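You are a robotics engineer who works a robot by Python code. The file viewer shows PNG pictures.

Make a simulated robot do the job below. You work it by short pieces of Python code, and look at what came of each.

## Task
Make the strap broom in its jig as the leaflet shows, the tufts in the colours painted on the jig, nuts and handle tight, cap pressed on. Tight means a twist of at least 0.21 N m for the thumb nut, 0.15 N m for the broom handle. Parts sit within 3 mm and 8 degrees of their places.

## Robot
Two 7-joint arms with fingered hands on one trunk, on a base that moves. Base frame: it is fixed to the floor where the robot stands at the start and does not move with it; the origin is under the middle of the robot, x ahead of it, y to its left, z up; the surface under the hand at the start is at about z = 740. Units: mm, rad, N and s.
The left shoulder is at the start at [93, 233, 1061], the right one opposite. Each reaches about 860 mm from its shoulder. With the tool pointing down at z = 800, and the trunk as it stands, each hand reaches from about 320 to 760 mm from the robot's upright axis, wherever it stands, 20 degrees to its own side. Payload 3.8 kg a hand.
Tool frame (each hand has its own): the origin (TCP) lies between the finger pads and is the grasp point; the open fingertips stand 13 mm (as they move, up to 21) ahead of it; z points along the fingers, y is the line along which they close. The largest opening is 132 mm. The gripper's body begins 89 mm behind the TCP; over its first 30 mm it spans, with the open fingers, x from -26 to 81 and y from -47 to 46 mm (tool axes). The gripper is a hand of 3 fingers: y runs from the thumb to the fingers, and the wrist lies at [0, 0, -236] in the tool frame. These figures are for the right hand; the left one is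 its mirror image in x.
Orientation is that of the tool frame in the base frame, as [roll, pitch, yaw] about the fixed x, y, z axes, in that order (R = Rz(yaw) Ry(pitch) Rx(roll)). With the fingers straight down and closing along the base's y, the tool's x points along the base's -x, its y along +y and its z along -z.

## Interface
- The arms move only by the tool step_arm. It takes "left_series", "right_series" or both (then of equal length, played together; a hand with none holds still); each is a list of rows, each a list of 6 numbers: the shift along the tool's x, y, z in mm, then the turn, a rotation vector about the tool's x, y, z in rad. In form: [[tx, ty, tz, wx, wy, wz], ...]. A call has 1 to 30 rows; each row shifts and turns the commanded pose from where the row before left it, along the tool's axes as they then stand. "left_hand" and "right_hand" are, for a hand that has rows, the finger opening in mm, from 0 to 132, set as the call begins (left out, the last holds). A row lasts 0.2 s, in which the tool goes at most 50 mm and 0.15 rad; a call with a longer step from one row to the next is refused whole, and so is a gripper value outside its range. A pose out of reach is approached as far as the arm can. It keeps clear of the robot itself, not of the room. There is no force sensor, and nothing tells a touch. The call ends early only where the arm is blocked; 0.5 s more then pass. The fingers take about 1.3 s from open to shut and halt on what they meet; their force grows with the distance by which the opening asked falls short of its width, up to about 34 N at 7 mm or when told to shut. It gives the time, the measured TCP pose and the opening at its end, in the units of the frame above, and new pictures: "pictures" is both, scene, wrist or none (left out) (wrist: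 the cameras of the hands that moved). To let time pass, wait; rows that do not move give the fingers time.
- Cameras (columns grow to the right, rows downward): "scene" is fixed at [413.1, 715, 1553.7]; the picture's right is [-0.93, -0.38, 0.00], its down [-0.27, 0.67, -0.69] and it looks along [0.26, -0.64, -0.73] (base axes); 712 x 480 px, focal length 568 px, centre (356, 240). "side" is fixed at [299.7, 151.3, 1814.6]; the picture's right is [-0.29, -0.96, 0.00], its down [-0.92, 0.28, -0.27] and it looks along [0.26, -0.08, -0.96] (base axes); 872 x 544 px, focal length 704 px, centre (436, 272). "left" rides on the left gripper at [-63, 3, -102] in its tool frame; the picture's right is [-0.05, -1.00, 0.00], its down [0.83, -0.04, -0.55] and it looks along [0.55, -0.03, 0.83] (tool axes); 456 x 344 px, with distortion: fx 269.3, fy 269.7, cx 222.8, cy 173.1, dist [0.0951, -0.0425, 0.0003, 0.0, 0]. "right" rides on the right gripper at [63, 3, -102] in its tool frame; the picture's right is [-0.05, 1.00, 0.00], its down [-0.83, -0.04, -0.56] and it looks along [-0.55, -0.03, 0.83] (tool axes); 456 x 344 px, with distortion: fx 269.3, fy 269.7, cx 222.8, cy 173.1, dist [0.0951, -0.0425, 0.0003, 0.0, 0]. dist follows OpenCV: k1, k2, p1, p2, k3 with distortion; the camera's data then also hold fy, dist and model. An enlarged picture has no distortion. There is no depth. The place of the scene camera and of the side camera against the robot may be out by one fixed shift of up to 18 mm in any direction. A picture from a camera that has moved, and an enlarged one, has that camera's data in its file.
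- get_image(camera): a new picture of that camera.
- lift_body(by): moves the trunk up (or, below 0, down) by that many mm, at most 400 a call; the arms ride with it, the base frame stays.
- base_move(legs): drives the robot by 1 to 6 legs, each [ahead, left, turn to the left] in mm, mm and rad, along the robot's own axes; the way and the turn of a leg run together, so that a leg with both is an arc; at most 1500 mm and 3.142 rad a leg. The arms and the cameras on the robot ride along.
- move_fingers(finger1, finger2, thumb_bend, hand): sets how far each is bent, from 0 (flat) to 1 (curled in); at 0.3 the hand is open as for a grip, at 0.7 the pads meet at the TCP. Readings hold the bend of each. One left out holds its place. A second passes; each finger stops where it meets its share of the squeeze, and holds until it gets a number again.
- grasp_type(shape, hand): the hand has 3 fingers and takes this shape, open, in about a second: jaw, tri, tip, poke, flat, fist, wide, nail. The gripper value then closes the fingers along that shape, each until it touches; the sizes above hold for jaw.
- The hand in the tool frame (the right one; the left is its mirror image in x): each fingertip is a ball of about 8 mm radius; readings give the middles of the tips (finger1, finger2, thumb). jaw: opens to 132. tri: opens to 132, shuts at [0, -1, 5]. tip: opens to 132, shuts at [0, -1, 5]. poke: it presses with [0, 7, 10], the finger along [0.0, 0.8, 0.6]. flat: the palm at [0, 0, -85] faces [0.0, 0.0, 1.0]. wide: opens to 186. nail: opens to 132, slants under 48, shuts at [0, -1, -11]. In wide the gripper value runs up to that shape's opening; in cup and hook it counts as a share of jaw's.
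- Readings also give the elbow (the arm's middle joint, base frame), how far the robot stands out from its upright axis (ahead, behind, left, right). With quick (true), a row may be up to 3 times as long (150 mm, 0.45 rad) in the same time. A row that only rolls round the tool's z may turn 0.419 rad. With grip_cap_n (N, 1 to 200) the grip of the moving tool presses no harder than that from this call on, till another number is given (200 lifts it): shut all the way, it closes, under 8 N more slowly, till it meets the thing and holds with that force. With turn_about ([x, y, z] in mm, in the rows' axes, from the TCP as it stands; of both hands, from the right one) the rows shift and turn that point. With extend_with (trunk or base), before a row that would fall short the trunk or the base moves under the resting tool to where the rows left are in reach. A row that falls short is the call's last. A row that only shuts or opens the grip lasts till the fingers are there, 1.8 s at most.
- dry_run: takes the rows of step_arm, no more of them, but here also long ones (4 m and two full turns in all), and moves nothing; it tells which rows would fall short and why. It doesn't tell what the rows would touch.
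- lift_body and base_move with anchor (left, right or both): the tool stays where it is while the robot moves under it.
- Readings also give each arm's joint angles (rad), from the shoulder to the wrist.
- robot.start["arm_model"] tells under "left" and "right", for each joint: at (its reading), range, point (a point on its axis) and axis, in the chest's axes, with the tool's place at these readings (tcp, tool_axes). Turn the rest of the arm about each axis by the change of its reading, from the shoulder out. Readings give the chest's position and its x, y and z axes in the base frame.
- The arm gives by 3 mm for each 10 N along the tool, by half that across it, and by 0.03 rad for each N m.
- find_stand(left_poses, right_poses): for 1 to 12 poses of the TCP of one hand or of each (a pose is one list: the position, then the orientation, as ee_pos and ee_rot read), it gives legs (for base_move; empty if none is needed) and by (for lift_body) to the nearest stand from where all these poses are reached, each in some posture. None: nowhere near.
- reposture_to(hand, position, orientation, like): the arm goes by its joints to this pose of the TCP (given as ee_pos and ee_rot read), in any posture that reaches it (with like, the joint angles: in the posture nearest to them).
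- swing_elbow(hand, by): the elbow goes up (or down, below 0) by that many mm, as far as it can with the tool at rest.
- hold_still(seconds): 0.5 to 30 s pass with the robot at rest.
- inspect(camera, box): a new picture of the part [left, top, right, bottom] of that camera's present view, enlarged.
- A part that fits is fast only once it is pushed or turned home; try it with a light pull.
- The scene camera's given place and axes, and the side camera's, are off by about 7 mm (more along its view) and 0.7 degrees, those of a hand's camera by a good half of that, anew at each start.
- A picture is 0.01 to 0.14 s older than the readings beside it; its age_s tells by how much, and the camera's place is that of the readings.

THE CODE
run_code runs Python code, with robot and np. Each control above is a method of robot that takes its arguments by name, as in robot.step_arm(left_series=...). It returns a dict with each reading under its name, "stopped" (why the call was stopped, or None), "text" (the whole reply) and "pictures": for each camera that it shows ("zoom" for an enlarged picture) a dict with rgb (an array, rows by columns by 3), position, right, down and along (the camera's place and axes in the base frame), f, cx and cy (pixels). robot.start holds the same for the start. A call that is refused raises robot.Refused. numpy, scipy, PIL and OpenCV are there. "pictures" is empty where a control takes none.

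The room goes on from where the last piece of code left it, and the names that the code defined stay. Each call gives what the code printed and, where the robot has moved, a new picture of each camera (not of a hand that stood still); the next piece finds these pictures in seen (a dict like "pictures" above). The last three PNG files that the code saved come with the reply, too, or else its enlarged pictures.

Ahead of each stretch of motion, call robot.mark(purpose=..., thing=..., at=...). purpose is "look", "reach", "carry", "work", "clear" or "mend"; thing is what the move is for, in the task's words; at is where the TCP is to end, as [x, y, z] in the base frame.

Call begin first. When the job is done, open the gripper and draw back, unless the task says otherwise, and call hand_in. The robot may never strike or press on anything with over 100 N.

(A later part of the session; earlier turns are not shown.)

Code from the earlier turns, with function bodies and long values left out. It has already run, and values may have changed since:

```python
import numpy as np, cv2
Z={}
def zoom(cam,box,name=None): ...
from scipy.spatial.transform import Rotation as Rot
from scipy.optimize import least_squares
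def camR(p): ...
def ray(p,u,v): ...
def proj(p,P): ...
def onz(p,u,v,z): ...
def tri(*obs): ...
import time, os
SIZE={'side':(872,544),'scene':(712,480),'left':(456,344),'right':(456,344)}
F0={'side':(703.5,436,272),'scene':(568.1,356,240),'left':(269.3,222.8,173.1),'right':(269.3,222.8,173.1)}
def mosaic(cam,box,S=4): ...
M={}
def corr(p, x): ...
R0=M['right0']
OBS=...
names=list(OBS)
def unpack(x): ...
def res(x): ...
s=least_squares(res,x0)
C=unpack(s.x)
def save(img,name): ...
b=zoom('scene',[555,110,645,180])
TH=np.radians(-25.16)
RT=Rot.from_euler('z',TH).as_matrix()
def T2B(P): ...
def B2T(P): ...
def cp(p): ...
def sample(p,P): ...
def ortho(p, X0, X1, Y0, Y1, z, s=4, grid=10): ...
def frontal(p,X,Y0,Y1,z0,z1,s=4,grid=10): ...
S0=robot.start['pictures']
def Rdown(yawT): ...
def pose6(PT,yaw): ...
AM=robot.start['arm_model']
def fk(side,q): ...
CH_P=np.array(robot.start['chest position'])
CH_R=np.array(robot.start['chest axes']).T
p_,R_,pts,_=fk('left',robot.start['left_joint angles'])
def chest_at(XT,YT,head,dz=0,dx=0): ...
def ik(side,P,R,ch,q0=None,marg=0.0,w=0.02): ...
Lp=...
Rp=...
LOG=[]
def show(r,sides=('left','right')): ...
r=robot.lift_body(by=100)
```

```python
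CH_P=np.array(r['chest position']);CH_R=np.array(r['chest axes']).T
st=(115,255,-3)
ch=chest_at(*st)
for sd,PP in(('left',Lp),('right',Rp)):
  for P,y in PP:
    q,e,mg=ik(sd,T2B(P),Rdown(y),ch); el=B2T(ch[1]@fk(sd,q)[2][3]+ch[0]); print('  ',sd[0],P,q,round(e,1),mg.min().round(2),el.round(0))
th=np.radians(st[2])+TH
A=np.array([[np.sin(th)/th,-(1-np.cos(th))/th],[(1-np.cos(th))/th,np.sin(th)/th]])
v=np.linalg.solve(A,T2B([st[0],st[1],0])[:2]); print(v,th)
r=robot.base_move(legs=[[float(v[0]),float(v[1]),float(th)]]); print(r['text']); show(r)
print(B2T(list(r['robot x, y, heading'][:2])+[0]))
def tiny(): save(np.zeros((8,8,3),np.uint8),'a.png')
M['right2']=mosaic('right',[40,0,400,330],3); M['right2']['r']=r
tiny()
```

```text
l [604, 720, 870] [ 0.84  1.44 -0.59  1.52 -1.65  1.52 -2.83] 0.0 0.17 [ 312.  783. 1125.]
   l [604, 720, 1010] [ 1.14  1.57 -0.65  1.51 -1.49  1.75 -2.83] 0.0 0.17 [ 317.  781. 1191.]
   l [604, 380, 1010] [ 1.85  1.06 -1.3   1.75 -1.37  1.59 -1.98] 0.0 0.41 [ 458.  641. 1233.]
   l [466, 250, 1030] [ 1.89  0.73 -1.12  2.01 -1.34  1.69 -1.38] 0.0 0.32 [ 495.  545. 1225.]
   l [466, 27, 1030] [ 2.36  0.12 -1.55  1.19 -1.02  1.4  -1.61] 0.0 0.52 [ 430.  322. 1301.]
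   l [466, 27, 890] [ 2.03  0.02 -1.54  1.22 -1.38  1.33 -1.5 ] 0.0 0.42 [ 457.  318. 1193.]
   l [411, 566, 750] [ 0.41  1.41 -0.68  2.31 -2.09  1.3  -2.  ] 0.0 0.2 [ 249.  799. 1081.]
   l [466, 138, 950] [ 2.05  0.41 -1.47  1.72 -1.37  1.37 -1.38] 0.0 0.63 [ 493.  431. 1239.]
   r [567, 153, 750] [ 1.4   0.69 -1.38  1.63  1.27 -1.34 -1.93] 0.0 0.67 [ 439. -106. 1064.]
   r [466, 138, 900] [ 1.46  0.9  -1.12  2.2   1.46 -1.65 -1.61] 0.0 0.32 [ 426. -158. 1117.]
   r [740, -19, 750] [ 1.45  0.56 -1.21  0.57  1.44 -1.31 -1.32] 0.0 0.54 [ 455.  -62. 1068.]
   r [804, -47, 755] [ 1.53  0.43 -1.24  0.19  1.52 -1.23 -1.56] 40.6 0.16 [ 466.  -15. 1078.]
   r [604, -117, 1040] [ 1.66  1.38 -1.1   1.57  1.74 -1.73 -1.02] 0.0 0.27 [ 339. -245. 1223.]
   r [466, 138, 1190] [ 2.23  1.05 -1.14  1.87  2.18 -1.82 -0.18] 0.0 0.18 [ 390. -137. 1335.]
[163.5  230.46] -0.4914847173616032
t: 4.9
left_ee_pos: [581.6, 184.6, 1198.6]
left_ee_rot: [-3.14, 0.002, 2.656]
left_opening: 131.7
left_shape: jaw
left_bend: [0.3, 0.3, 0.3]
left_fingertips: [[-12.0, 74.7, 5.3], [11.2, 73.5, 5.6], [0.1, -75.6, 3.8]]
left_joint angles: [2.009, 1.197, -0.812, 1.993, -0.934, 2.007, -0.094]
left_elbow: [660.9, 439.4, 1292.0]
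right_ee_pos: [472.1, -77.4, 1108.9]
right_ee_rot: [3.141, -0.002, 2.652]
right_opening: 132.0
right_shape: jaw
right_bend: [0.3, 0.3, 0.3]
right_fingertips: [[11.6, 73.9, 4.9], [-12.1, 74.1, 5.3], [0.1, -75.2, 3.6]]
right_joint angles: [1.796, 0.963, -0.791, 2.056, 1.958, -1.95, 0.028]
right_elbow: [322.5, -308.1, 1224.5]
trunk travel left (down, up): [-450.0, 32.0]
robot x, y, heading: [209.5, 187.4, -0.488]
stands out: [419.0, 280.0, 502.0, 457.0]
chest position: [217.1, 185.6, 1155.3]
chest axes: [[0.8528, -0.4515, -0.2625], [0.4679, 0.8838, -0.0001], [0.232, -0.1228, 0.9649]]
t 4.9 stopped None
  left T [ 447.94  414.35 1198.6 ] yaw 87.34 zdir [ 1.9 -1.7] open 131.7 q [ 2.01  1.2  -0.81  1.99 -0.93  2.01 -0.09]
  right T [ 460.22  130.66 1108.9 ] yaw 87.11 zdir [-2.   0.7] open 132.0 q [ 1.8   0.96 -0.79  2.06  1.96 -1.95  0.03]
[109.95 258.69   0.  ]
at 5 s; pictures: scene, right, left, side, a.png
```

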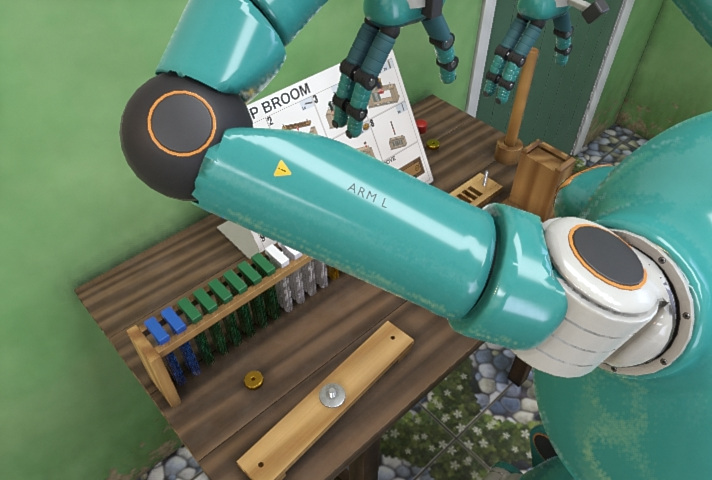

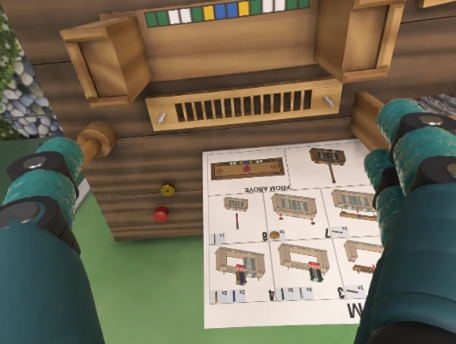

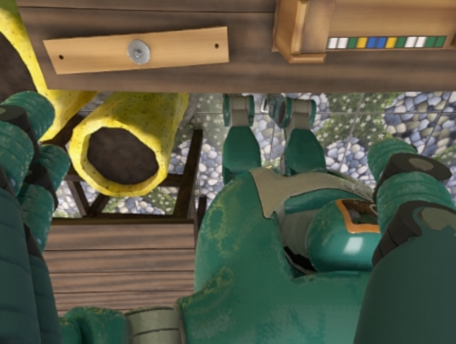

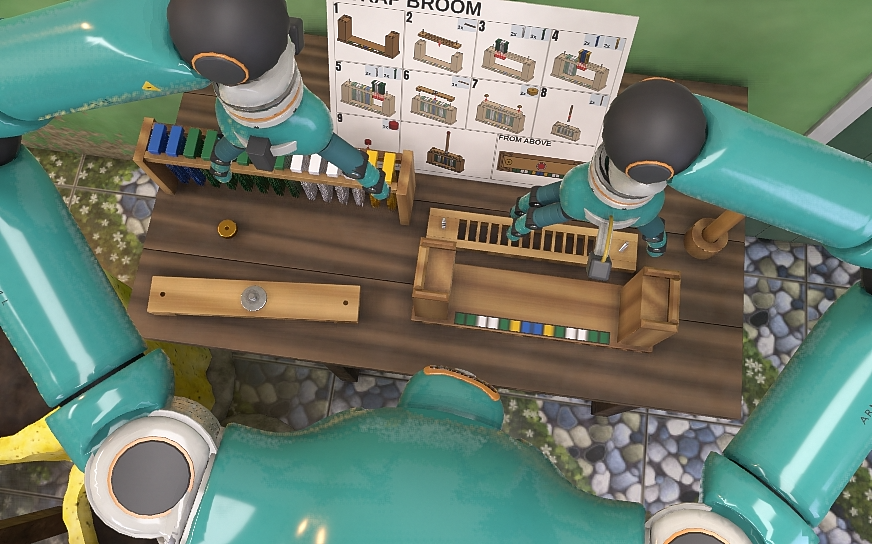

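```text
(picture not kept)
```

```python
M['left2']=mosaic('left',[30,0,456,114],3); M['left2']['r']=r
M['side1']=mosaic('side',[400,195,760,365],5)
M['right0']['r']=robot.start
# leaflet plane from three hand-picked points
def lp(name,o): X,e=tri(*[(cp(p),u,v) for p,u,v in o]); print(name,B2T(X),e); return X
a=lp('red',[(S0['side'],541.5,166),(S0['scene'],400,178.5),(R0,667,902)])
b=lp('TR',[(S0['side'],639,16.5),(S0['scene'],391,41)])
# fit lean by correlation
def plane_pts(lean,X0,s,t):
    return T2B(np.stack([X0+t*np.sin(lean),s,739.6+t*np.cos(lean)],-1))
lean=np.arctan2(B2T(b)[0]-658.1,b[2]-739.6); print(np.degrees(lean))
ss,tt=np.meshgrid(np.arange(500,50,-1/1.5),np.arange(360,0,-1/1.5))
save(np.hstack([sample(cp(M[k]),plane_pts(lean,658.1,ss,tt)) for k in('scene0','right2')]),'a.png')
```

```text
Traceback (most recent call last):
  File "code18", line 2, in <module>
    M['left2']=mosaic('left',[30,0,456,114],3); M['left2']['r']=r
               ~~~~~~^^^^^^^^^^^^^^^^^^^^^^^^^
  File "code8", line 14, in mosaic
    tiles.append(robot.inspect(camera=cam,box=[int(round(x)),int(round(y)),int(round(x))+int(tw),int(round(y))+int(th)])['pictures']['zoom'])
                 ~~~~~~~~~~~~~^^^^^^^^^^^^^^^^^^^^^^^^^^^^^^^^^^^^^^^^^^^^^^^^^^^^^^^^^^^^^^^^^^^^^^^^^^^^^^^^^^^^^^^^^^
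Refused: -1 is not a number from 0 to 344
at 5 s; pictures: 120_zoom.png, 121_zoom.png, 122_zoom.png
```

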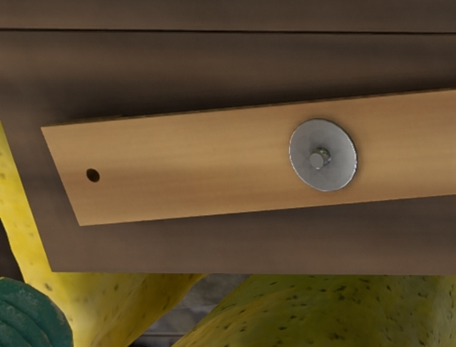

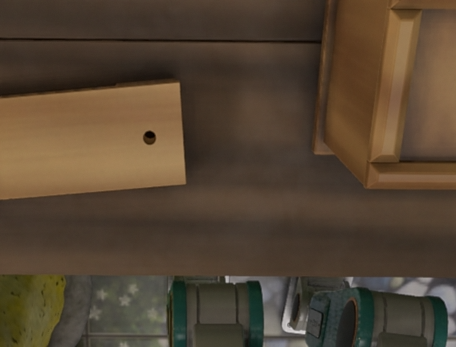

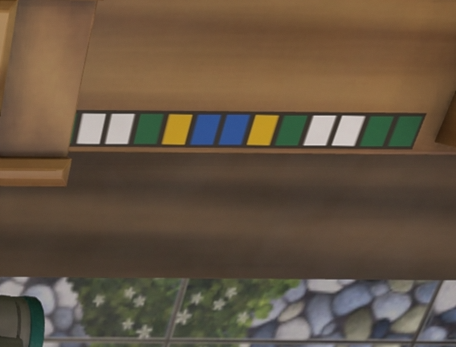

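```python
def mosaic(cam,box,S=4):
    W,H=SIZE[cam]; f0,cx0,cy0=F0[cam]
    tw,th=int(W/S),int(H/S)
    l,t,r_,b=box
    l=max(l,0);t=max(t,0);r_=min(r_,W);b=min(b,H)
    ov=6 if cam in('side','scene') else 10
    nx=max(1,int(np.ceil((r_-l-ov)/(tw-ov)))); ny=max(1,int(np.ceil((b-t-ov)/(th-ov))))
    xs=np.linspace(l,r_-tw,nx) if nx>1 else [(l+r_-tw)/2]
    ys=np.linspace(t,b-th,ny) if ny>1 else [(t+b-th)/2]
    tiles=[]
    for y in ys:
        for x in xs:
            x=int(np.clip(round(x),0,W-tw));y=int(np.clip(round(y),0,H-th))
            tiles.append(robot.inspect(camera=cam,box=[x,y,x+tw,y+th])['pictures']['zoom'])
    f=f0*S
    x0=min(-q['cx']/q['f'] for q in tiles); x1=max((q['rgb'].shape[1]-q['cx'])/q['f'] for q in tiles)
    y0=min(-q['cy']/q['f'] for q in tiles); y1=max((q['rgb'].shape[0]-q['cy'])/q['f'] for q in tiles)
    cx,cy=-x0*f,-y0*f; w,h=int((x1-x0)*f),int((y1-y0)*f)
    acc=np.zeros((h,w,3),np.float32);wt=np.zeros((h,w),np.float32)
    for q in tiles:
        s=f/q['f']; hh,ww=q['rgb'].shape[:2]
        Mx=np.array([[s,0,cx-0.5+s*(0.5-q['cx'])],[0,s,cy-0.5+s*(0.5-q['cy'])]])
        m=np.minimum(np.minimum.outer(np.minimum(np.arange(hh),np.arange(hh)[::-1]),np.minimum(np.arange(ww),np.arange(ww)[::-1])),20).astype(np.float32)+0.01
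        mm=cv2.warpAffine(m,Mx,(w,h))
        acc+=cv2.warpAffine(q['rgb'].astype(np.float32),Mx,(w,h),flags=cv2.INTER_CUBIC,borderMode=cv2.BORDER_REPLICATE)*mm[...,None]; wt+=mm
    img=np.clip(acc/np.maximum(wt,1e-6)[...,None],0,255).astype(np.uint8)
    out={k:np.array(tiles[0][k],float) for k in('position','right','down','along')}
    out.update(rgb=img,f=f,cx=cx,cy=cy,cam=cam,r=LOG[-1])
    return out
M['left2']=mosaic('left',[30,0,456,114],3)
M['side1']=mosaic('side',[400,195,760,365],5)
M['right0']['r']=robot.start
def lp(name,o): X,e=tri(*[(cp(p),u,v) for p,u,v in o]); print(name,B2T(X),e); return X
a=lp('red',[(S0['side'],541.5,166),(S0['scene'],400,178.5),(R0,667,902)])
b=lp('TR',[(S0['side'],639,16.5),(S0['scene'],391,41)])
def plane_pts(lean,X0,s,t):
    return T2B(np.stack([X0+t*np.sin(lean),s,739.6+t*np.cos(lean)],-1))
lean=np.arctan2(B2T(b)[0]-658.1,b[2]-739.6); print(np.degrees(lean))
ss,tt=np.meshgrid(np.arange(500,50,-1/1.2),np.arange(360,0,-1/1.2))
save(np.hstack([sample(cp(M[k]),plane_pts(lean,658.1,ss,tt)) for k in('scene0','right2')]),'a.png')
# nominal hand-eye from the readings
def toolpose(r,sd): return np.array(r[sd+'_ee_pos'],float),Rot.from_euler('xyz',r[sd+'_ee_rot']).as_matrix()
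for k in('right0','right1','right2','left2'):
    p=M[k];P,R=toolpose(p['r'],p['cam']); print(k,R.T@(p['position']-P),(Rot.from_matrix(R.T@camR(p)).as_rotvec()*1000))
```

```text
red [679.99 152.41 780.79] [0.67 0.48 0.24]
TR [ 807.06   67.88 1003.99] [1.4 1.4]
29.396950613530986
right0 [  60.61    3.24 -101.84] [-455.87 -476.62 1571.44]
right1 [  62.52    3.42 -102.49] [-450.52 -476.44 1573.43]
right2 [  64.15    4.17 -102.27] [-451.11 -476.7  1570.89]
left2 [ -63.1     3.64 -100.38] [ -452.59   476.92 -1570.46]
at 5 s; pictures: a.png
```

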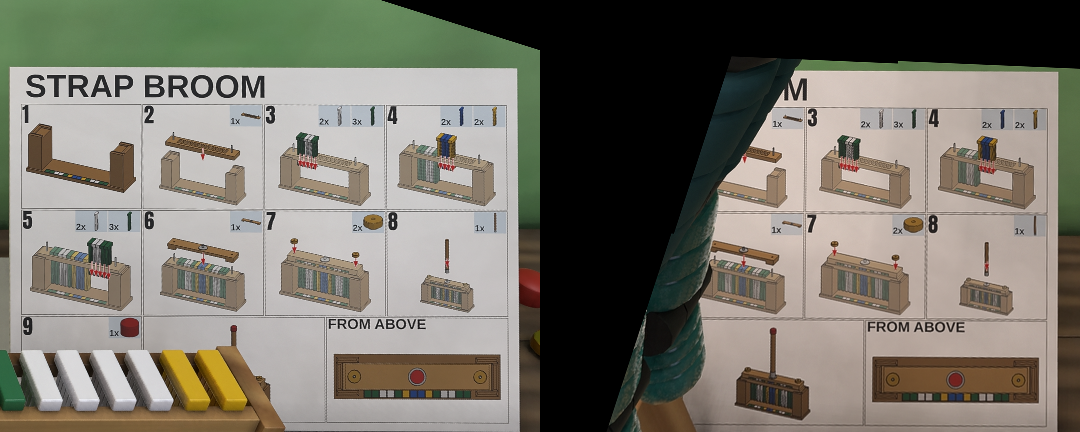

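```python
def gray(i): return cv2.cvtColor(i,cv2.COLOR_RGB2GRAY).astype(np.float32)
def patch(p,X,e1,e2,h,s):
    n=int(round(h*s)); a=np.arange(-n,n+1)/s
    A,B=np.meshgrid(a,a); return sample(p,X+A[...,None]*e1+B[...,None]*e2)
def match(ref,p,X,e1,e2,h=9,srch=6,s=3,Xp=None):
    if Xp is None: Xp=X
    uv=proj(p,Xp)[0]
    if not(10<uv[0]<p['rgb'].shape[1]-10 and 10<uv[1]<p['rgb'].shape[0]-10) or (Xp-p['position'])@p['along']<20: return None,0
    t=cv2.GaussianBlur(patch(ref,X,e1,e2,h,s).astype(np.float32),(0,0),1.2); im=cv2.GaussianBlur(patch(p,Xp,e1,e2,h+srch,s).astype(np.float32),(0,0),1.2)
    c=cv2.matchTemplate(im,t,cv2.TM_CCOEFF_NORMED); _,m,_,(i,j)=cv2.minMaxLoc(c)
    if not(0<i<c.shape[1]-1 and 0<j<c.shape[0]-1): return None,0
    Hs=np.array([[c[j,i+1]+c[j,i-1]-2*m,(c[j+1,i+1]+c[j-1,i-1]-c[j+1,i-1]-c[j-1,i+1])/4],[0,c[j+1,i]+c[j-1,i]-2*m]]);Hs[1,0]=Hs[0,1]
    if np.linalg.eigvalsh(Hs).max()>-0.002: return None,0
    d=-np.linalg.solve(Hs,[(c[j,i+1]-c[j,i-1])/2,(c[j+1,i]-c[j-1,i])/2])
    n=(c.shape[0]-1)/2
    return proj(p,Xp+(i+d[0]-n)/s*e1+(j+d[1]-n)/s*e2)[0],m
EX,EY,EZ=RT.T
EL=T2B([np.sin(lean),0,np.cos(lean)])
LM=[]  # (X,e1,e2,group,h)
g=gray(sample(cp(M['side0']),plane_pts(lean,658.1,ss,tt)))
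for x,y in cv2.goodFeaturesToTrack(cv2.GaussianBlur(g,(0,0),1.5),90,0.02,22,blockSize=9)[:,0]:
    s_,t_=ss[int(y),int(x)],tt[int(y),int(x)]
    if 80<s_<480 and 15<t_<275 and not(s_>280 and t_<85): LM.append((plane_pts(lean,658.1,s_,t_),EY,EL,'leaf',9))
for i in range(14): LM.append((T2B([425.3,249.2-17.125*i,749]),EX,EY,'sq',9))
LM.append((T2B([398.3,707.1,760.4]),EX,EY,'strap',7));LM.append((T2B([423.5,426.4,760.4]),EX,EY,'strap',7))
LM.append((T2B([520.15,635.7,750.6]),EX,EY,'nut',6));LM.append((T2B([739.7,-19.15,750.6]),EX,EY,'nut',6))
for i in (0,3,6,9,13): 
    LM.append((T2B([626,720+7-26.15*i,877.4]),EX,EY,'head',3.5))
LM=LM[:-5]
VC={k:cp(M[k]) for k in M}
OB=[]
for li,(X,e1,e2,gp,h) in enumerate(LM):
    ref=VC['side1'] if gp=='sq' else VC['side0']; rk='side1' if gp=='sq' else 'side0'
    o=[(rk,proj(ref,X)[0])]
    for k in M:
        if k.startswith('side'): continue
        uv,m=match(ref,VC[k],X,e1,e2,h=h,srch=7)
        if m>(0.85 if gp!='nut' else 0.7): o.append((k,uv))
    if len(o)>1: OB+= [(li,k,uv) for k,uv in o]
from collections import Counter
print(len(LM),Counter((k,LM[li][3]) for li,k,uv in OB)); tiny()
```

```text
88 Counter({('side0', 'leaf'): 69, ('scene0', 'leaf'): 69, ('right1', 'leaf'): 52, ('right2', 'leaf'): 46, ('right0', 'leaf'): 27, ('side1', 'sq'): 14, ('right0', 'sq'): 14, ('right1', 'sq'): 14, ('scene0', 'sq'): 13, ('right2', 'sq'): 12, ('left2', 'sq'): 12, ('side0', 'strap'): 2, ('scene0', 'strap'): 2, ('left2', 'strap'): 2, ('side0', 'nut'): 2, ('scene0', 'nut'): 2, ('right0', 'nut'): 1, ('right1', 'nut'): 1, ('right2', 'nut'): 1})
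at 5 s; pictures: a.png
```

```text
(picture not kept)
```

```python
HE0={}
for sd,sg in(('right',1),('left',-1)):
    HE0[sd]=(np.array([63.*sg,3.3,-102]),Rot.from_rotvec([-0.4520,-0.4767*sg,1.5715*sg]).as_matrix())
def mkcam(p,pos,R):
    q=dict(p);q['position']=pos;q['right'],q['down'],q['along']=R.T;return q
def rv(v): return cv2.Rodrigues(np.array(v,float))[0]
def lg(R): return cv2.Rodrigues(R)[0].ravel()
def fastproj(p,pos,R,X):
    q=(X-pos)@R; return np.stack([p['f']*q[:,0]/q[:,2]+p['cx'],p['f']*q[:,1]/q[:,2]+p['cy']],1)
PTS={('L',li):LM[li][0] for li in set(o[0] for o in OB)}
OBV=[(('L',li),k,uv,0.5) for li,k,uv in OB]
VIEWS=dict(M)
for k in Z: VIEWS[k]=Z[k]
zid={id(v):k for k,v in VIEWS.items()}
for n,X in zip(names,s.x[18:].reshape(-1,3)):
    if n in('studL_top','studR_top','barFL','barFR','barNR','handle','cap','sstud','blue0','yel13','leafR'):
        PTS[n]=X
        for p,u,v in OBS[n]: OBV.append((n,zid[id(p)],np.array([u,v],float),1.5))
SAMEZ=[('studL_top','studR_top'),('barFL','barFR'),('barFR','barNR'),('blue0','yel13')]
gi=lambda gp:[('L',i) for i,l in enumerate(LM) if l[3]==gp and ('L',i) in PTS]
SAMEZ+=[tuple(gi('strap')),tuple(gi('nut'))]+[(gi('sq')[0],k) for k in gi('sq')[1:]]
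def BA(verbose=True):
    global C,HE,VC,PTS
    pn=list(PTS);pi={n:i for i,n in enumerate(pn)}
    hv=[k for k in VIEWS if VIEWS[k]['cam'] in HE0 and any(o[1]==k for o in OBV)]
    byv={}
    for n,k,uv,sg in OBV: byv.setdefault(k,[]).append((pi[n],uv,sg))
    byv={k:(np.array([a[0] for a in v]),np.array([a[1] for a in v]),np.array([a[2] for a in v])) for k,v in byv.items()}
    nc=24+6*len(hv); sc=np.array([1,1,1,1e-3,1e-3,1e-3])
    R0s={k:camR(VIEWS[k]) for k in byv}; TP={k:toolpose(VIEWS[k]['r'],VIEWS[k]['cam']) for k in hv}
    def cams_(x):
        out={};he={}
        for j,sd in enumerate(('right','left')):
            d=x[12+6*j:18+6*j]*sc; he[sd]=(HE0[sd][0]+d[:3],rv(d[3:])@HE0[sd][1])
        tl={}
        for k in byv:
            c=VIEWS[k]['cam']
            if c in HE0:
                j=hv.index(k); d=x[24+6*j:30+6*j]*sc; P=TP[k][0]+d[:3];R=rv(d[3:])@TP[k][1]; tl[k]=(P,R)
                out[k]=(P+R@he[c][0],R@he[c][1])
            else:
                d=(x[0:6] if c=='side' else x[6:12])*sc; out[k]=(VIEWS[k]['position']+d[:3],rv(d[3:])@R0s[k])
        return out,he,tl
    def f(x,parts=False):
        cm,he,tl=cams_(x);X=x[nc:].reshape(-1,3);r=[]
        for k,(ii,uv,sg) in byv.items():
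            e=(fastproj(VIEWS[k],*cm[k],X[ii])-uv)/sg[:,None]
            if parts: print(k,len(ii),'rms',np.sqrt((e**2).mean()).round(2),'max',np.abs(e).max().round(1))
            n=np.linalg.norm(e,axis=1,keepdims=True); r.append((e/(1+(n/2.5)**2)**0.25).ravel())
        r+=[x[0:3]/12,x[3:6]/8,x[6:9]/12,x[9:12]/8,(x[0:3]-x[6:9])/9,x[12:15]/2.5,x[15:18]/4.5,x[18:21]/2.5,x[21:24]/4.5]
        for j,k in enumerate(hv):
            d=x[24+6*j:30+6*j]; c=VIEWS[k]['cam'];P,R=tl[k]
            e1=P+R@HE0[c][0]-VIEWS[k]['position']; e2=1000*lg(R@HE0[c][1]@R0s[k].T)
            r+=[d[:3]/1.0,d[3:]/2.0,e1/1.0,e2/2.0]
            if parts: print('   ',k,'vs TCP reading',B2T(d[:3]),B2T(d[3:]),'vs cam reading',B2T(e1),B2T(e2))
        r.append(np.array([(X[pi[a],2]-X[pi[b],2])/0.15 for a,b in SAMEZ]))
        return np.concatenate(r)
    x0=np.r_[C['side']/sc,C['scene']/sc,np.zeros(nc-12),np.concatenate([PTS[n] for n in pn])]
    so=least_squares(f,x0,max_nfev=25)
    if verbose: f(so.x,True); print(so.cost,'\n',so.x[:24].reshape(4,6))
    cm,HE,tl=cams_(so.x); C['side']=so.x[:6]*sc;C['scene']=so.x[6:12]*sc
    for k in cm: VC[k]=mkcam(VIEWS[k],*cm[k])
    PTS={n:so.x[nc:].reshape(-1,3)[i] for n,i in pi.items()}
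t0=time.time();BA();print(time.time()-t0)
for n in PTS:
    if isinstance(n,str) or LM[n[1]][3]!='leaf': print(n,B2T(PTS[n]))
```

```text
side0 73 rms 0.13 max 0.4
scene0 86 rms 0.13 max 0.7
right2 59 rms 0.14 max 1.1
right0 45 rms 0.14 max 0.6
right1 67 rms 0.36 max 3.8
side1 14 rms 0.08 max 0.2
left2 14 rms 0.16 max 0.4
s_jig 5 rms 0.3 max 0.8
c_jig 6 rms 0.72 max 2.0
s_handle 3 rms 0.39 max 0.7
c_handle 2 rms 0.28 max 0.4
s_strap 1 rms 0.01 max 0.0
c_strap 1 rms 0.02 max 0.0
s_rack 2 rms 0.33 max 0.5
c_rack 2 rms 0.43 max 0.8
    right0 vs TCP reading [ 0.89  0.69 -0.19] [ 1.67 -0.86  0.39] vs cam reading [-1.38 -0.46 -0.12] [-1.54  0.35 -0.01]
    right1 vs TCP reading [ 0.22  0.06 -0.58] [-1.2   1.62 -1.4 ] vs cam reading [-0.03 -0.05 -0.95] [-0.48  0.58  0.45]
    right2 vs TCP reading [-0.29  0.27  1.27] [-0.68 -0.65  0.36] vs cam reading [ 0.74 -0.61  0.95] [ 0.02 -1.22 -0.14]
    left2 vs TCP reading [-0.09  0.24 -0.94] [-0.18  0.58 -0.21] vs cam reading [-0.15 -0.08  0.64] [-0.14 -0.01  0.75]
26.647181460637352 
 [[ -2.98  -6.85  -1.12   0.47   5.62  -4.63]
 [  9.3   -7.55 -11.07  -1.01   0.65   7.04]
 [ -1.92   0.22  -2.4    5.39  -1.29   1.21]
 [  1.5    0.96   1.85   1.19   1.77  -2.41]]
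13.163243770599365
('L', 70) [427.07 248.12 749.71]
('L', 71) [427.04 231.   749.72]
('L', 72) [427.06 213.86 749.71]
('L', 73) [427.01 196.74 749.72]
('L', 74) [426.99 179.62 749.71]
('L', 75) [426.96 162.49 749.71]
('L', 76) [426.94 145.36 749.72]
('L', 77) [426.94 128.25 749.7 ]
('L', 78) [426.91 111.14 749.71]
('L', 79) [426.89  94.04 749.7 ]
('L', 80) [426.88  76.87 749.71]
('L', 81) [426.86  59.75 749.71]
('L', 82) [426.83  42.61 749.71]
('L', 83) [426.8   25.5  749.71]
('L', 84) [400.47 705.35 761.74]
('L', 85) [425.37 425.13 761.73]
('L', 86) [522.13 633.92 752.16]
('L', 87) [741.04 -20.65 752.15]
studL_top [569.37 292.78 791.55]
studR_top [569.38  11.08 791.54]
barFL [598.66 317.46 755.14]
barFR [598.17 -14.   755.15]
barNR [538.58 -14.09 755.15]
handle [ 604.59 -118.33  998.68]
cap [806.13 -49.02 761.69]
sstud [412.89 564.81 779.24]
blue0 [605.81 718.03 879.32]
yel13 [605.94 379.14 879.32]
leafR [659.47  66.82 740.92]
at 5 s; pictures: none, as the robot has not moved
```

```python
from scipy.spatial.transform import Slerp
CMD={}
def yawof(R):
    Q=RT.T@R; return np.degrees(np.arctan2(Q[1,1],Q[0,1]))
for sd in('left','right'):
    P,R=toolpose(LOG[-1],sd); CMD[sd]=(P,Rdown(87.15))
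def plan(sd,wps,acc=500.,wmax=0.68,start=None):
    # wps: (P_table, yaw_deg or R, speed mm/s, blend radius)
    P0,R0_=start or CMD[sd]
    Ps=[P0]+[T2B(w[0]) for w in wps]; Rs=[R0_]+[(Rdown(w[1]) if np.isscalar(w[1]) else w[1]) for w in wps]
    n=len(wps); L=[max(np.linalg.norm(Ps[i+1]-Ps[i]),1e-6) for i in range(n)]
    sl=Slerp(np.arange(n+1),Rot.from_matrix(np.array(Rs)))
    rad=[0]+[min(wps[i][3] if len(wps[i])>3 else 0,L[i]*.5,L[i+1]*.5) for i in range(n-1)]+[0]
    pts=[];us=[];vs=[]
    for i in range(n):
        a,b=rad[i]/L[i],1-rad[i+1]/L[i]
        for u in np.linspace(a,b,max(40,int(L[i])),endpoint=(i==n-1)):
            pts.append(Ps[i]+(Ps[i+1]-Ps[i])*u);us.append(i+u);vs.append(wps[i][2])
        if i<n-1 and rad[i+1]>0:
            A=Ps[i]+(Ps[i+1]-Ps[i])*b;c=rad[i+1]/L[i+1];Bq=Ps[i+1]+(Ps[i+2]-Ps[i+1])*c
            for u in np.linspace(0,1,40,endpoint=False):
                pts.append((1-u)**2*A+2*u*(1-u)*Ps[i+1]+u*u*Bq);us.append((1-u)**2*(i+b)+2*u*(1-u)*(i+1)+u*u*(i+1+c));vs.append(wps[i][2]*(1-u)+wps[i+1][2]*u)
    pts=np.array(pts);us=np.clip(np.array(us),0,n);vs=np.array(vs,float);Rr=sl(us)
    dp=np.linalg.norm(np.diff(pts,axis=0),axis=1);dr=(Rr[:-1].inv()*Rr[1:]).magnitude()
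    ds=np.maximum(np.maximum(dp,dr*150),1e-6)
    v=np.minimum(vs[:-1]*ds/np.maximum(dp,1e-9),wmax*ds/np.maximum(dr,1e-9)); v=np.minimum(v,240)
    vv=np.r_[0,np.minimum(v[:-1],v[1:]),0]
    for i in range(len(ds)): vv[i+1]=min(vv[i+1],np.sqrt(vv[i]**2+2*acc*ds[i]))
    for i in range(len(ds))[::-1]: vv[i]=min(vv[i],np.sqrt(vv[i+1]**2+2*acc*ds[i]))
    t=np.r_[0,np.cumsum(2*ds/np.maximum(vv[:-1]+vv[1:],1e-6))]
    N=max(1,int(np.ceil(t[-1]/0.2-0.05))); ts=np.linspace(0,t[-1],N+1)[1:]
    Pq=np.stack([np.interp(ts,t,pts[:,k]) for k in range(3)],1);Rq=sl(np.clip(np.interp(ts,t,us),0,n)).as_matrix()
    return list(zip(Pq,Rq))
def torows(sd,poses):
    P,R=CMD[sd];rows=[]
    for p,r_ in poses:
        rows.append([float(x) for x in np.r_[R.T@(p-P),Rot.from_matrix(R.T@r_).as_rotvec()]]);P,R=p,r_
    return rows
RES={'left':[],'right':[]}
def play(left=None,right=None,lh=None,rh=None,quiet=False,**kw):
    seq={k:v for k,v in(('left',left),('right',right)) if v is not None}
    N=max(len(v) for v in seq.values())
    seq={k:list(v)+[v[-1]]*(N-len(v)) for k,v in seq.items()}
    for a in range(0,N,30):
        args=dict(kw)
        for k,v in seq.items(): args[k+'_series']=torows(k,v[a:a+30])
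        if a==0:
            if lh is not None: args['left_hand']=lh
            if rh is not None: args['right_hand']=rh
        r=robot.step_arm(**args); LOG.append(r)
        for k,v in seq.items(): CMD[k]=v[a:a+30][-1]
        if r['stopped']: print('STOPPED',r['stopped'],r['text']);break
    for k in seq:
        P,R=toolpose(r,k); e=B2T(P-CMD[k][0]); er=B2T(1000*lg(R@CMD[k][1].T)); RES[k].append(np.r_[e,er])
        if not quiet: print(f"t {r['t']} {k} rows {N} T {B2T(P)} err {e} rot {er.round(1)} open {r[k+'_opening']} q {np.array(r[k+'_joint angles'])}")
    return r
def hold(sd,n=1): return [CMD[sd]]*n
def mark(purpose,thing,PT): robot.mark(purpose=purpose,thing=thing,at=[float(x) for x in T2B(PT)])
barC=np.array([568.4,151.8,755.1])
mark('reach','slotted bar',barC+[0,0,5])
pp=plan('right',[([560,152,900],0,220,80),(barC+[0,0,55],0,160)])
print(len(pp)); d=robot.dry_run(right_series=torows('right',pp)); print(d['text'])
if 'short' not in d['text']:
    r=play(right=pp,rh=84); print(r['text'])
    M['right3']=mosaic('right',[0,0,456,344],2); save(M['right3']['rgb'],'a.png')
```

```text
16
every row is in reach
right fingertips at the last pose, as now bent (base frame): [[649.0, -124.0, 806.0], [639.0, -146.0, 806.0], [510.0, -72.0, 807.0]]
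t 8.6 right rows 16 T [566.15 150.92 811.7 ] err [-2.25 -0.88  1.6 ] rot [2.  1.6 3.3] open 82.2 q [ 1.48  0.77 -1.31  1.72  1.36 -1.43  1.22]
t: 8.6
left_ee_pos: [581.6, 184.6, 1198.8]
left_ee_rot: [-3.14, 0.004, 2.656]
left_opening: 131.7
left_shape: jaw
left_bend: [0.3, 0.3, 0.3]
left_fingertips: [[-12.0, 74.7, 5.3], [11.2, 73.5, 5.6], [0.1, -75.6, 3.8]]
left_joint angles: [2.009, 1.197, -0.812, 1.993, -0.934, 2.007, -0.094]
left_elbow: [660.9, 439.4, 1292.0]
right_ee_pos: [576.6, -104.1, 811.7]
right_ee_rot: [-3.14, -0.002, 1.135]
right_opening: 82.2
right_shape: jaw
right_bend: [0.45, 0.45, 0.45]
right_fingertips: [[11.8, 48.5, 6.0], [-11.7, 48.5, 5.2], [-0.7, -51.0, 3.3]]
right_joint angles: [1.475, 0.77, -1.314, 1.721, 1.363, -1.426, 1.216]
right_elbow: [348.7, -287.8, 1097.6]
right joints allow a turn about the tool's z of: [1.745, -4.189]
trunk travel left (down, up): [-450.0, 32.0]
robot x, y, heading: [209.6, 187.5, -0.488]
stands out: [534.0, 280.0, 502.0, 422.0]
chest position: [217.2, 185.5, 1155.2]
chest axes: [[0.8527, -0.4516, -0.2628], [0.468, 0.8837, 0.0], [0.2322, -0.123, 0.9649]]
at 9 s; pictures: scene, right, side, a.png
```

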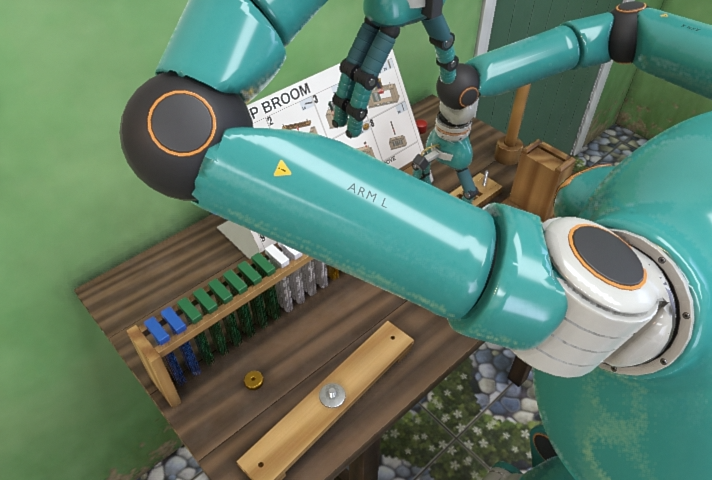

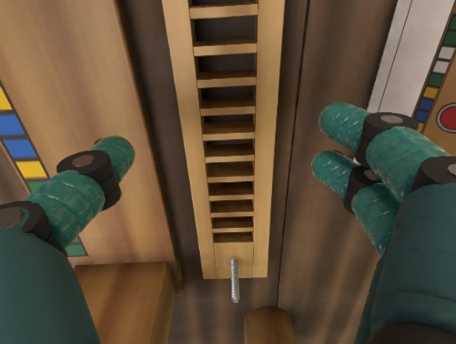

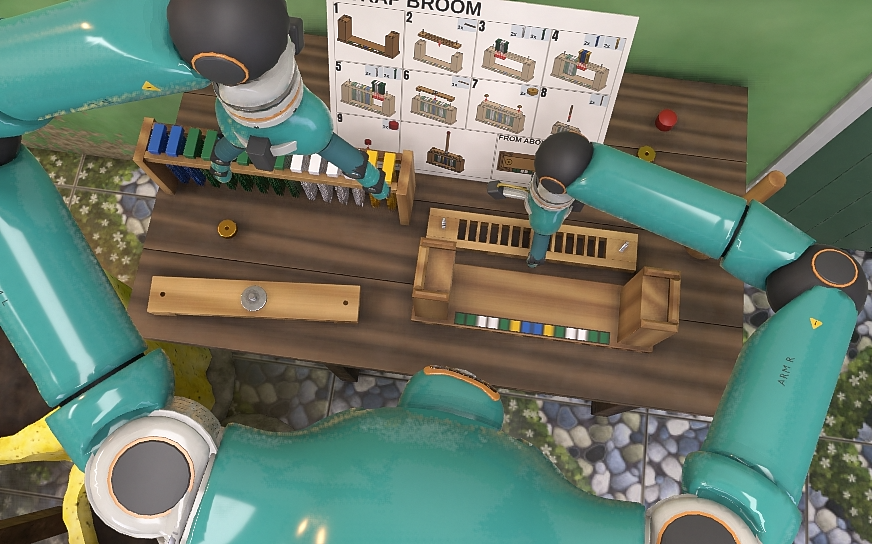

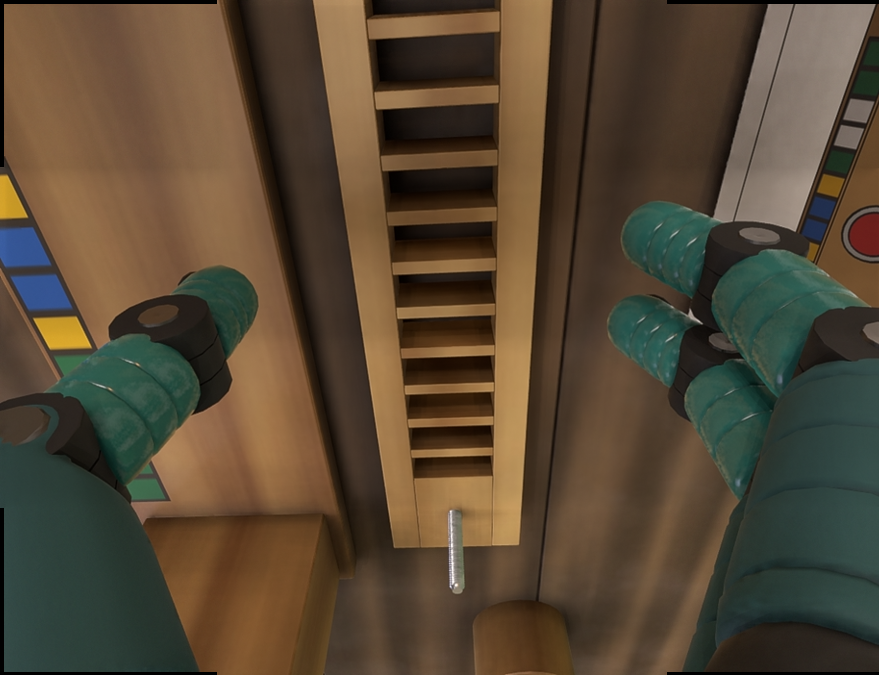

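```python
from scipy.ndimage import map_coordinates,gaussian_filter
def edges(p,segs,srch=1.5,step=2.0,thr=6,chan=None):
    # segs: (A,B,N,pol): N = unit vector across the edge (3D); pol +1: brighter on +N side, 0: any
    if chan is None:
        if '_g' not in p: p['_g']=gaussian_filter(gray(p['rgb']),0.8)
        g=p['_g']
    else: g=chan
    out=[];ts=np.arange(-srch-0.6,srch+0.61,0.05)
    for si,(A,Bq,N,pol) in enumerate(segs):
        Ls=np.linalg.norm(Bq-A);n=max(2,int(Ls/step));D=(Bq-A)/Ls
        for u in (np.arange(n)+.5)/n:
            X=A+(Bq-A)*u
            if (X-p['position'])@p['along']<20: continue
            G=X+ts[None,:,None]*N+np.linspace(-.4,.4,5)[:,None,None]*min(step,Ls/n)*D
            uv=proj(p,G.reshape(-1,3))-0.5
            if uv.min()<8 or uv[:,0].max()>g.shape[1]-8 or uv[:,1].max()>g.shape[0]-8: continue
            pr=map_coordinates(g,[uv[:,1],uv[:,0]],order=1).reshape(5,-1).mean(0)
            dv=(pr[12:]-pr[:-12]); tt_=ts[6:-6]
            dv=dv*pol if pol else np.abs(dv)
            i=int(np.argmax(dv))
            if i<3 or i>len(dv)-4 or dv[i]<thr: continue
            lo=i;hi=i
            while lo>0 and dv[lo-1]>.6*dv[i]: lo-=1
            while hi<len(dv)-1 and dv[hi+1]>.6*dv[i]: hi+=1
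            w=dv[lo:hi+1]-.6*dv[i]; t=(tt_[lo:hi+1]*w).sum()/w.sum()
            out.append((si,u,proj(p,X+t*N)[0],t,dv[i]))
    return out
def linres(p,A,Bq,uv):
    a=proj(p,A);b=proj(p,Bq);d=b-a;d/=np.linalg.norm(d,axis=1,keepdims=True)
    mm=np.abs(((A+Bq)/2-p['position'])@p['along'])/p['f']
    return ((uv-a)[:,0]*d[:,1]-(uv-a)[:,1]*d[:,0])*mm
def frame(X,Y,z,yaw=0,rx=0,ry=0):
    return T2B([X,Y,z]),RT@rv([rx,ry,0])@rv([0,0,yaw])
def bar_segs(fr,pitch=17.125,sw=12.8,sl=34.2,W=60,L=331.5,slots=range(14),outer=True):
    o,R=fr;ex,ey,ez=R.T;P=lambda x,y:o+x*ex+y*ey;S=[]
    for i in slots:
        y=(6.5-i)*pitch
        S+=[(P(-sl/2+2,y+sw/2),P(sl/2-2,y+sw/2),ey,1),(P(-sl/2+2,y-sw/2),P(sl/2-2,y-sw/2),ey,-1)]
        S+=[(P(sl/2,y-sw/2+2),P(sl/2,y+sw/2-2),ex,1),(P(-sl/2,y-sw/2+2),P(-sl/2,y+sw/2-2),ex,-1)]
    if outer:
        S+=[(P(W/2,-L/2+3),P(W/2,L/2-3),ex,-1),(P(-W/2,-L/2+3),P(-W/2,L/2-3),ex,1),(P(-W/2+3,L/2),P(W/2-3,L/2),ey,-1),(P(-W/2+3,-L/2),P(W/2-3,-L/2),ey,1)]
    return S
def fit(views,model,x0,sig,iters=(2.0,1.0,0.6),camf=None,verbose=True,fs=0.12,**ek):
    x=np.array(x0,float);x0=x.copy();sig=np.array(sig,float)
    camf=camf or (lambda p,x:p)
    for p in views:
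        if '_g' not in p: p['_g']=gaussian_filter(gray(p['rgb']),0.8)
    for sr in iters:
        S=model(x);E=[edges(camf(p,x),S,srch=sr,**ek) for p in views]
        E=[(np.array([e[0] for e in ee],int),np.array([e[2] for e in ee])) for ee in E]
        def f(x,parts=False):
            S=model(x);A=np.array([s[0] for s in S]);Bq=np.array([s[1] for s in S])
            r=[linres(camf(p,x),A[i],Bq[i],uv) if len(i) else np.zeros(0) for p,(i,uv) in zip(views,E)]
            if parts: return r
            return np.concatenate(r+[fs*(x-x0)/sig])
        x=least_squares(f,x,loss='cauchy',f_scale=max(fs,sr/6),x_scale=sig).x
    if verbose: print('fit',[(len(r_),np.median(np.abs(r_)).round(3) if len(r_) else None) for r_ in f(x,True)])
    return x
def overlay(p,segs,col=(0,255,255),img=None):
    img=(p['rgb'] if img is None else img).copy()
    for s_ in segs:
        a,b=((proj(p,np.array(s_[:2]))-.5)*16).astype(int); cv2.line(img,tuple(map(int,a)),tuple(map(int,b)),col,1,cv2.LINE_AA,4)
    return img
bm=lambda x:bar_segs(frame(*x[:4]),*x[4:])
xb=fit([VC[k] for k in('side0','side1','right0','right2','right1')],bm,[568.4,151.8,755.1,0,17.125,12.8,34.2,60,331.5],[3,3,3,.02,.3,1,1,2,3]);print(xb,xb[3])
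def handcam(p,P=None,R=None):
    sd=p['cam']
    if P is None: P,R=toolpose(p['r'],sd)
    return mkcam(p,P+R@HE[sd][0],R@HE[sd][1])
def locate(p,segs,iters=(3,1.5,0.8),sig=(2,2,2,.004,.004,.004),**kw):
    P,R=toolpose(p['r'],p['cam'])
    cf=lambda q,x:handcam(q,P+T2B(x[:3]),rv(T2B(x[3:6]))@R)
    x=fit([p],lambda x:segs,np.zeros(6),sig,iters=iters,camf=cf,**kw)
    return cf(p,x),P+T2B(x[:3]),rv(T2B(x[3:6]))@R,x
q,P,R,x=locate(M['right3'],bm(xb),iters=(4,2,1,.6));print(B2T(P),x*[1,1,1,1e3,1e3,1e3])
img=overlay(q,bm(xb))
tips=np.array(r['right_fingertips'])@R.T+P
for t_ in tips:
    uv=proj(q,t_)[0]; cv2.circle(img,tuple(map(int,uv)),int(8*q['f']/((t_-q['position'])@q['along'])),(255,255,0),1)
save(img,'a.png')
```

```text
fit [(885, np.float64(0.041)), (744, np.float64(0.037)), (864, np.float64(0.031)), (903, np.float64(0.036)), (878, np.float64(0.051))]
[568.77 151.77 755.24   0.    17.09  12.52  34.29  60.13 331.69] 0.0005281308612053107
fit [(630, np.float64(0.024))]
[566.48 151.91 810.66] [ 0.33  0.99 -1.04 -1.65  0.75 -0.71]
at 9 s; pictures: a.png
```

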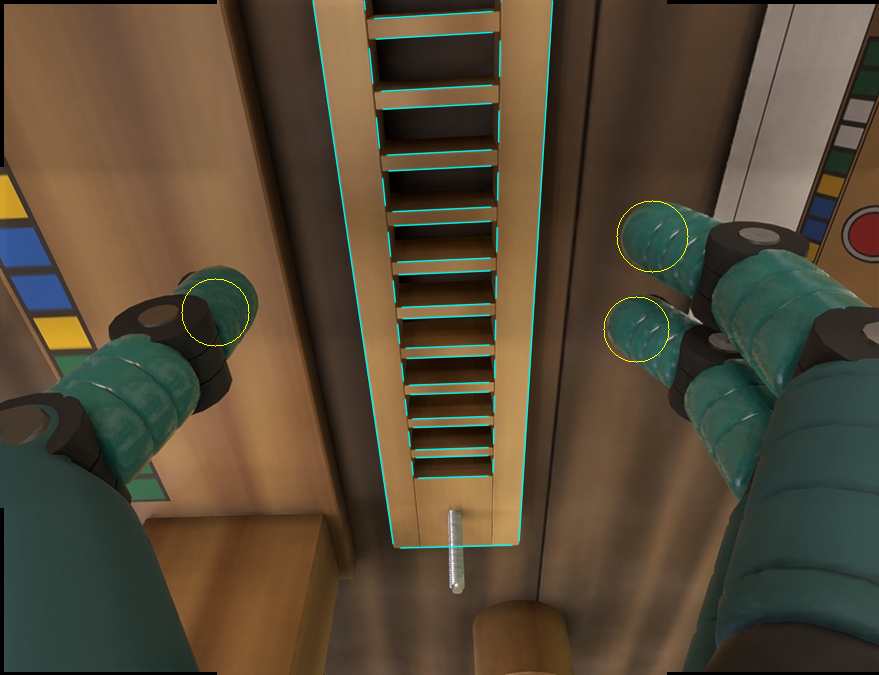

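```python
mark('reach','slotted bar',[570,151.8,756])
r=play(right=plan('right',[([571.3,151.7,755.5],0,110)]))
r=play(right=hold('right'),rh=0,grip_cap_n=25); print(r['right_fingertips'])
mark('carry','slotted bar',[467,137,890])
r=play(right=plan('right',[([571.3,151.7,915],0,160,45),([469.5,137,915],0,130,15),([469.5,137,897],0,60)])); print(r['right_fingertips'])
M['right4']=mosaic('right',[0,0,456,344],2)
M['side2']=mosaic('side',[400,225,720,365],5)
save(M['right4']['rgb'],'a.png'); save(cv2.resize(M['side2']['rgb'],None,fx=.7,fy=.7,interpolation=cv2.INTER_AREA),'b.png')
```

```text
t 9.9 right rows 4 T [570.75 150.31 762.8 ] err [-0.55 -1.39  7.3 ] rot [ 4.  18.6  4.4] open 81.6 q [ 1.42  0.72 -1.36  1.61  1.32 -1.35  1.16]
t 12.1 right rows 1 T [567.77 152.89 761.  ] err [-3.53  1.19  5.5 ] rot [ 3.  14.6  4.4] open 54.8 q [ 1.42  0.72 -1.37  1.62  1.31 -1.35  1.18]
[[12.3, 27.3, 3.7], [-11.9, 27.5, 4.4], [0.0, -43.2, 3.0]]
t 14.8 right rows 11 T [466.97 137.92 897.9 ] err [-2.53  0.92  0.9 ] rot [2.  2.6 0.3] open 0.0 q [ 1.55  0.96 -1.23  2.19  1.49 -1.54  1.51]
[[11.8, 4.4, 5.9], [-12.1, 4.5, 5.5], [0.0, -11.2, 4.0]]
at 15 s; pictures: scene, right, side, a.png, b.png
```

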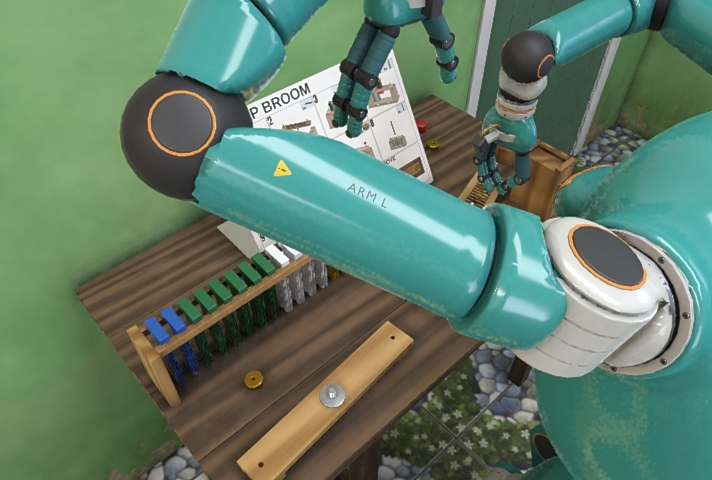

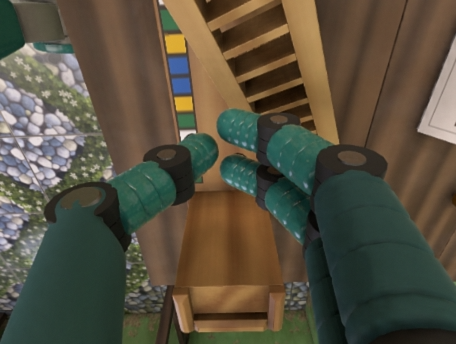

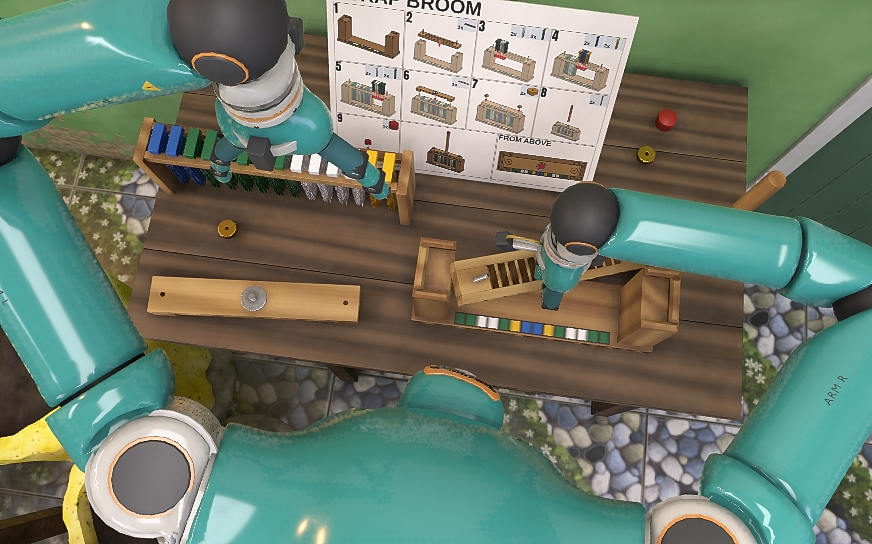

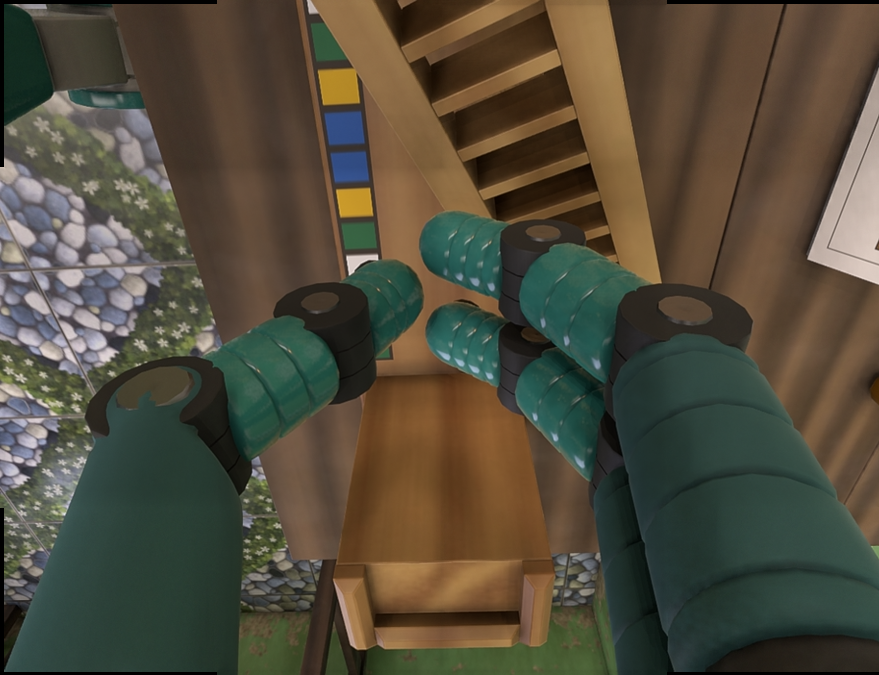

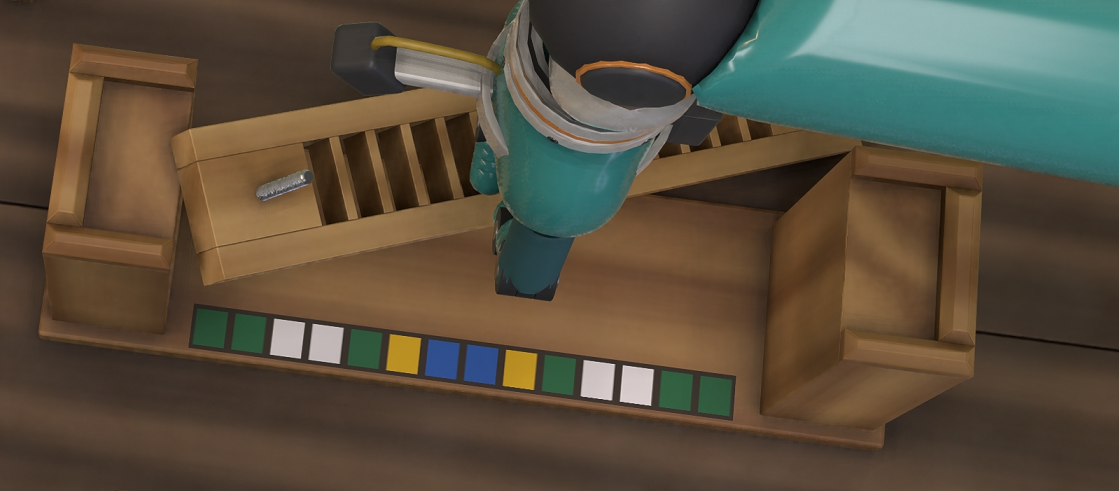

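```python
VC['side2']=cp(M['side2'])
# has the jig moved?
for li,(X,e1,e2,gp,h) in enumerate(LM):
    if gp=='sq' and li%4==2:
        uv,m=match(VC['side1'],VC['side2'],PTS[('L',li)],e1,e2); print(li,m,B2T(onz(VC['side2'],*uv,749.7)-PTS[('L',li)]))
M['scene2']=mosaic('scene',[420,130,580,240],5)
M['left3']=mosaic('left',[250,0,456,114],3)
p=VC['side2']; crop=p['rgb'][20:460,200:1350]; save(crop,'a.png'); save(M['scene2']['rgb'],'b.png'); save(M['left3']['rgb'],'c.png')
```

```text
70 0.9900400042533875 [-0.06 -0.01 -0.01]
74 0.9988313913345337 [-0.01  0.   -0.01]
78 0.9988252520561218 [-0.01 -0.02 -0.01]
82 0.9966270327568054 [-0.03  0.   -0.01]
at 15 s; pictures: a.png, b.png, c.png
```

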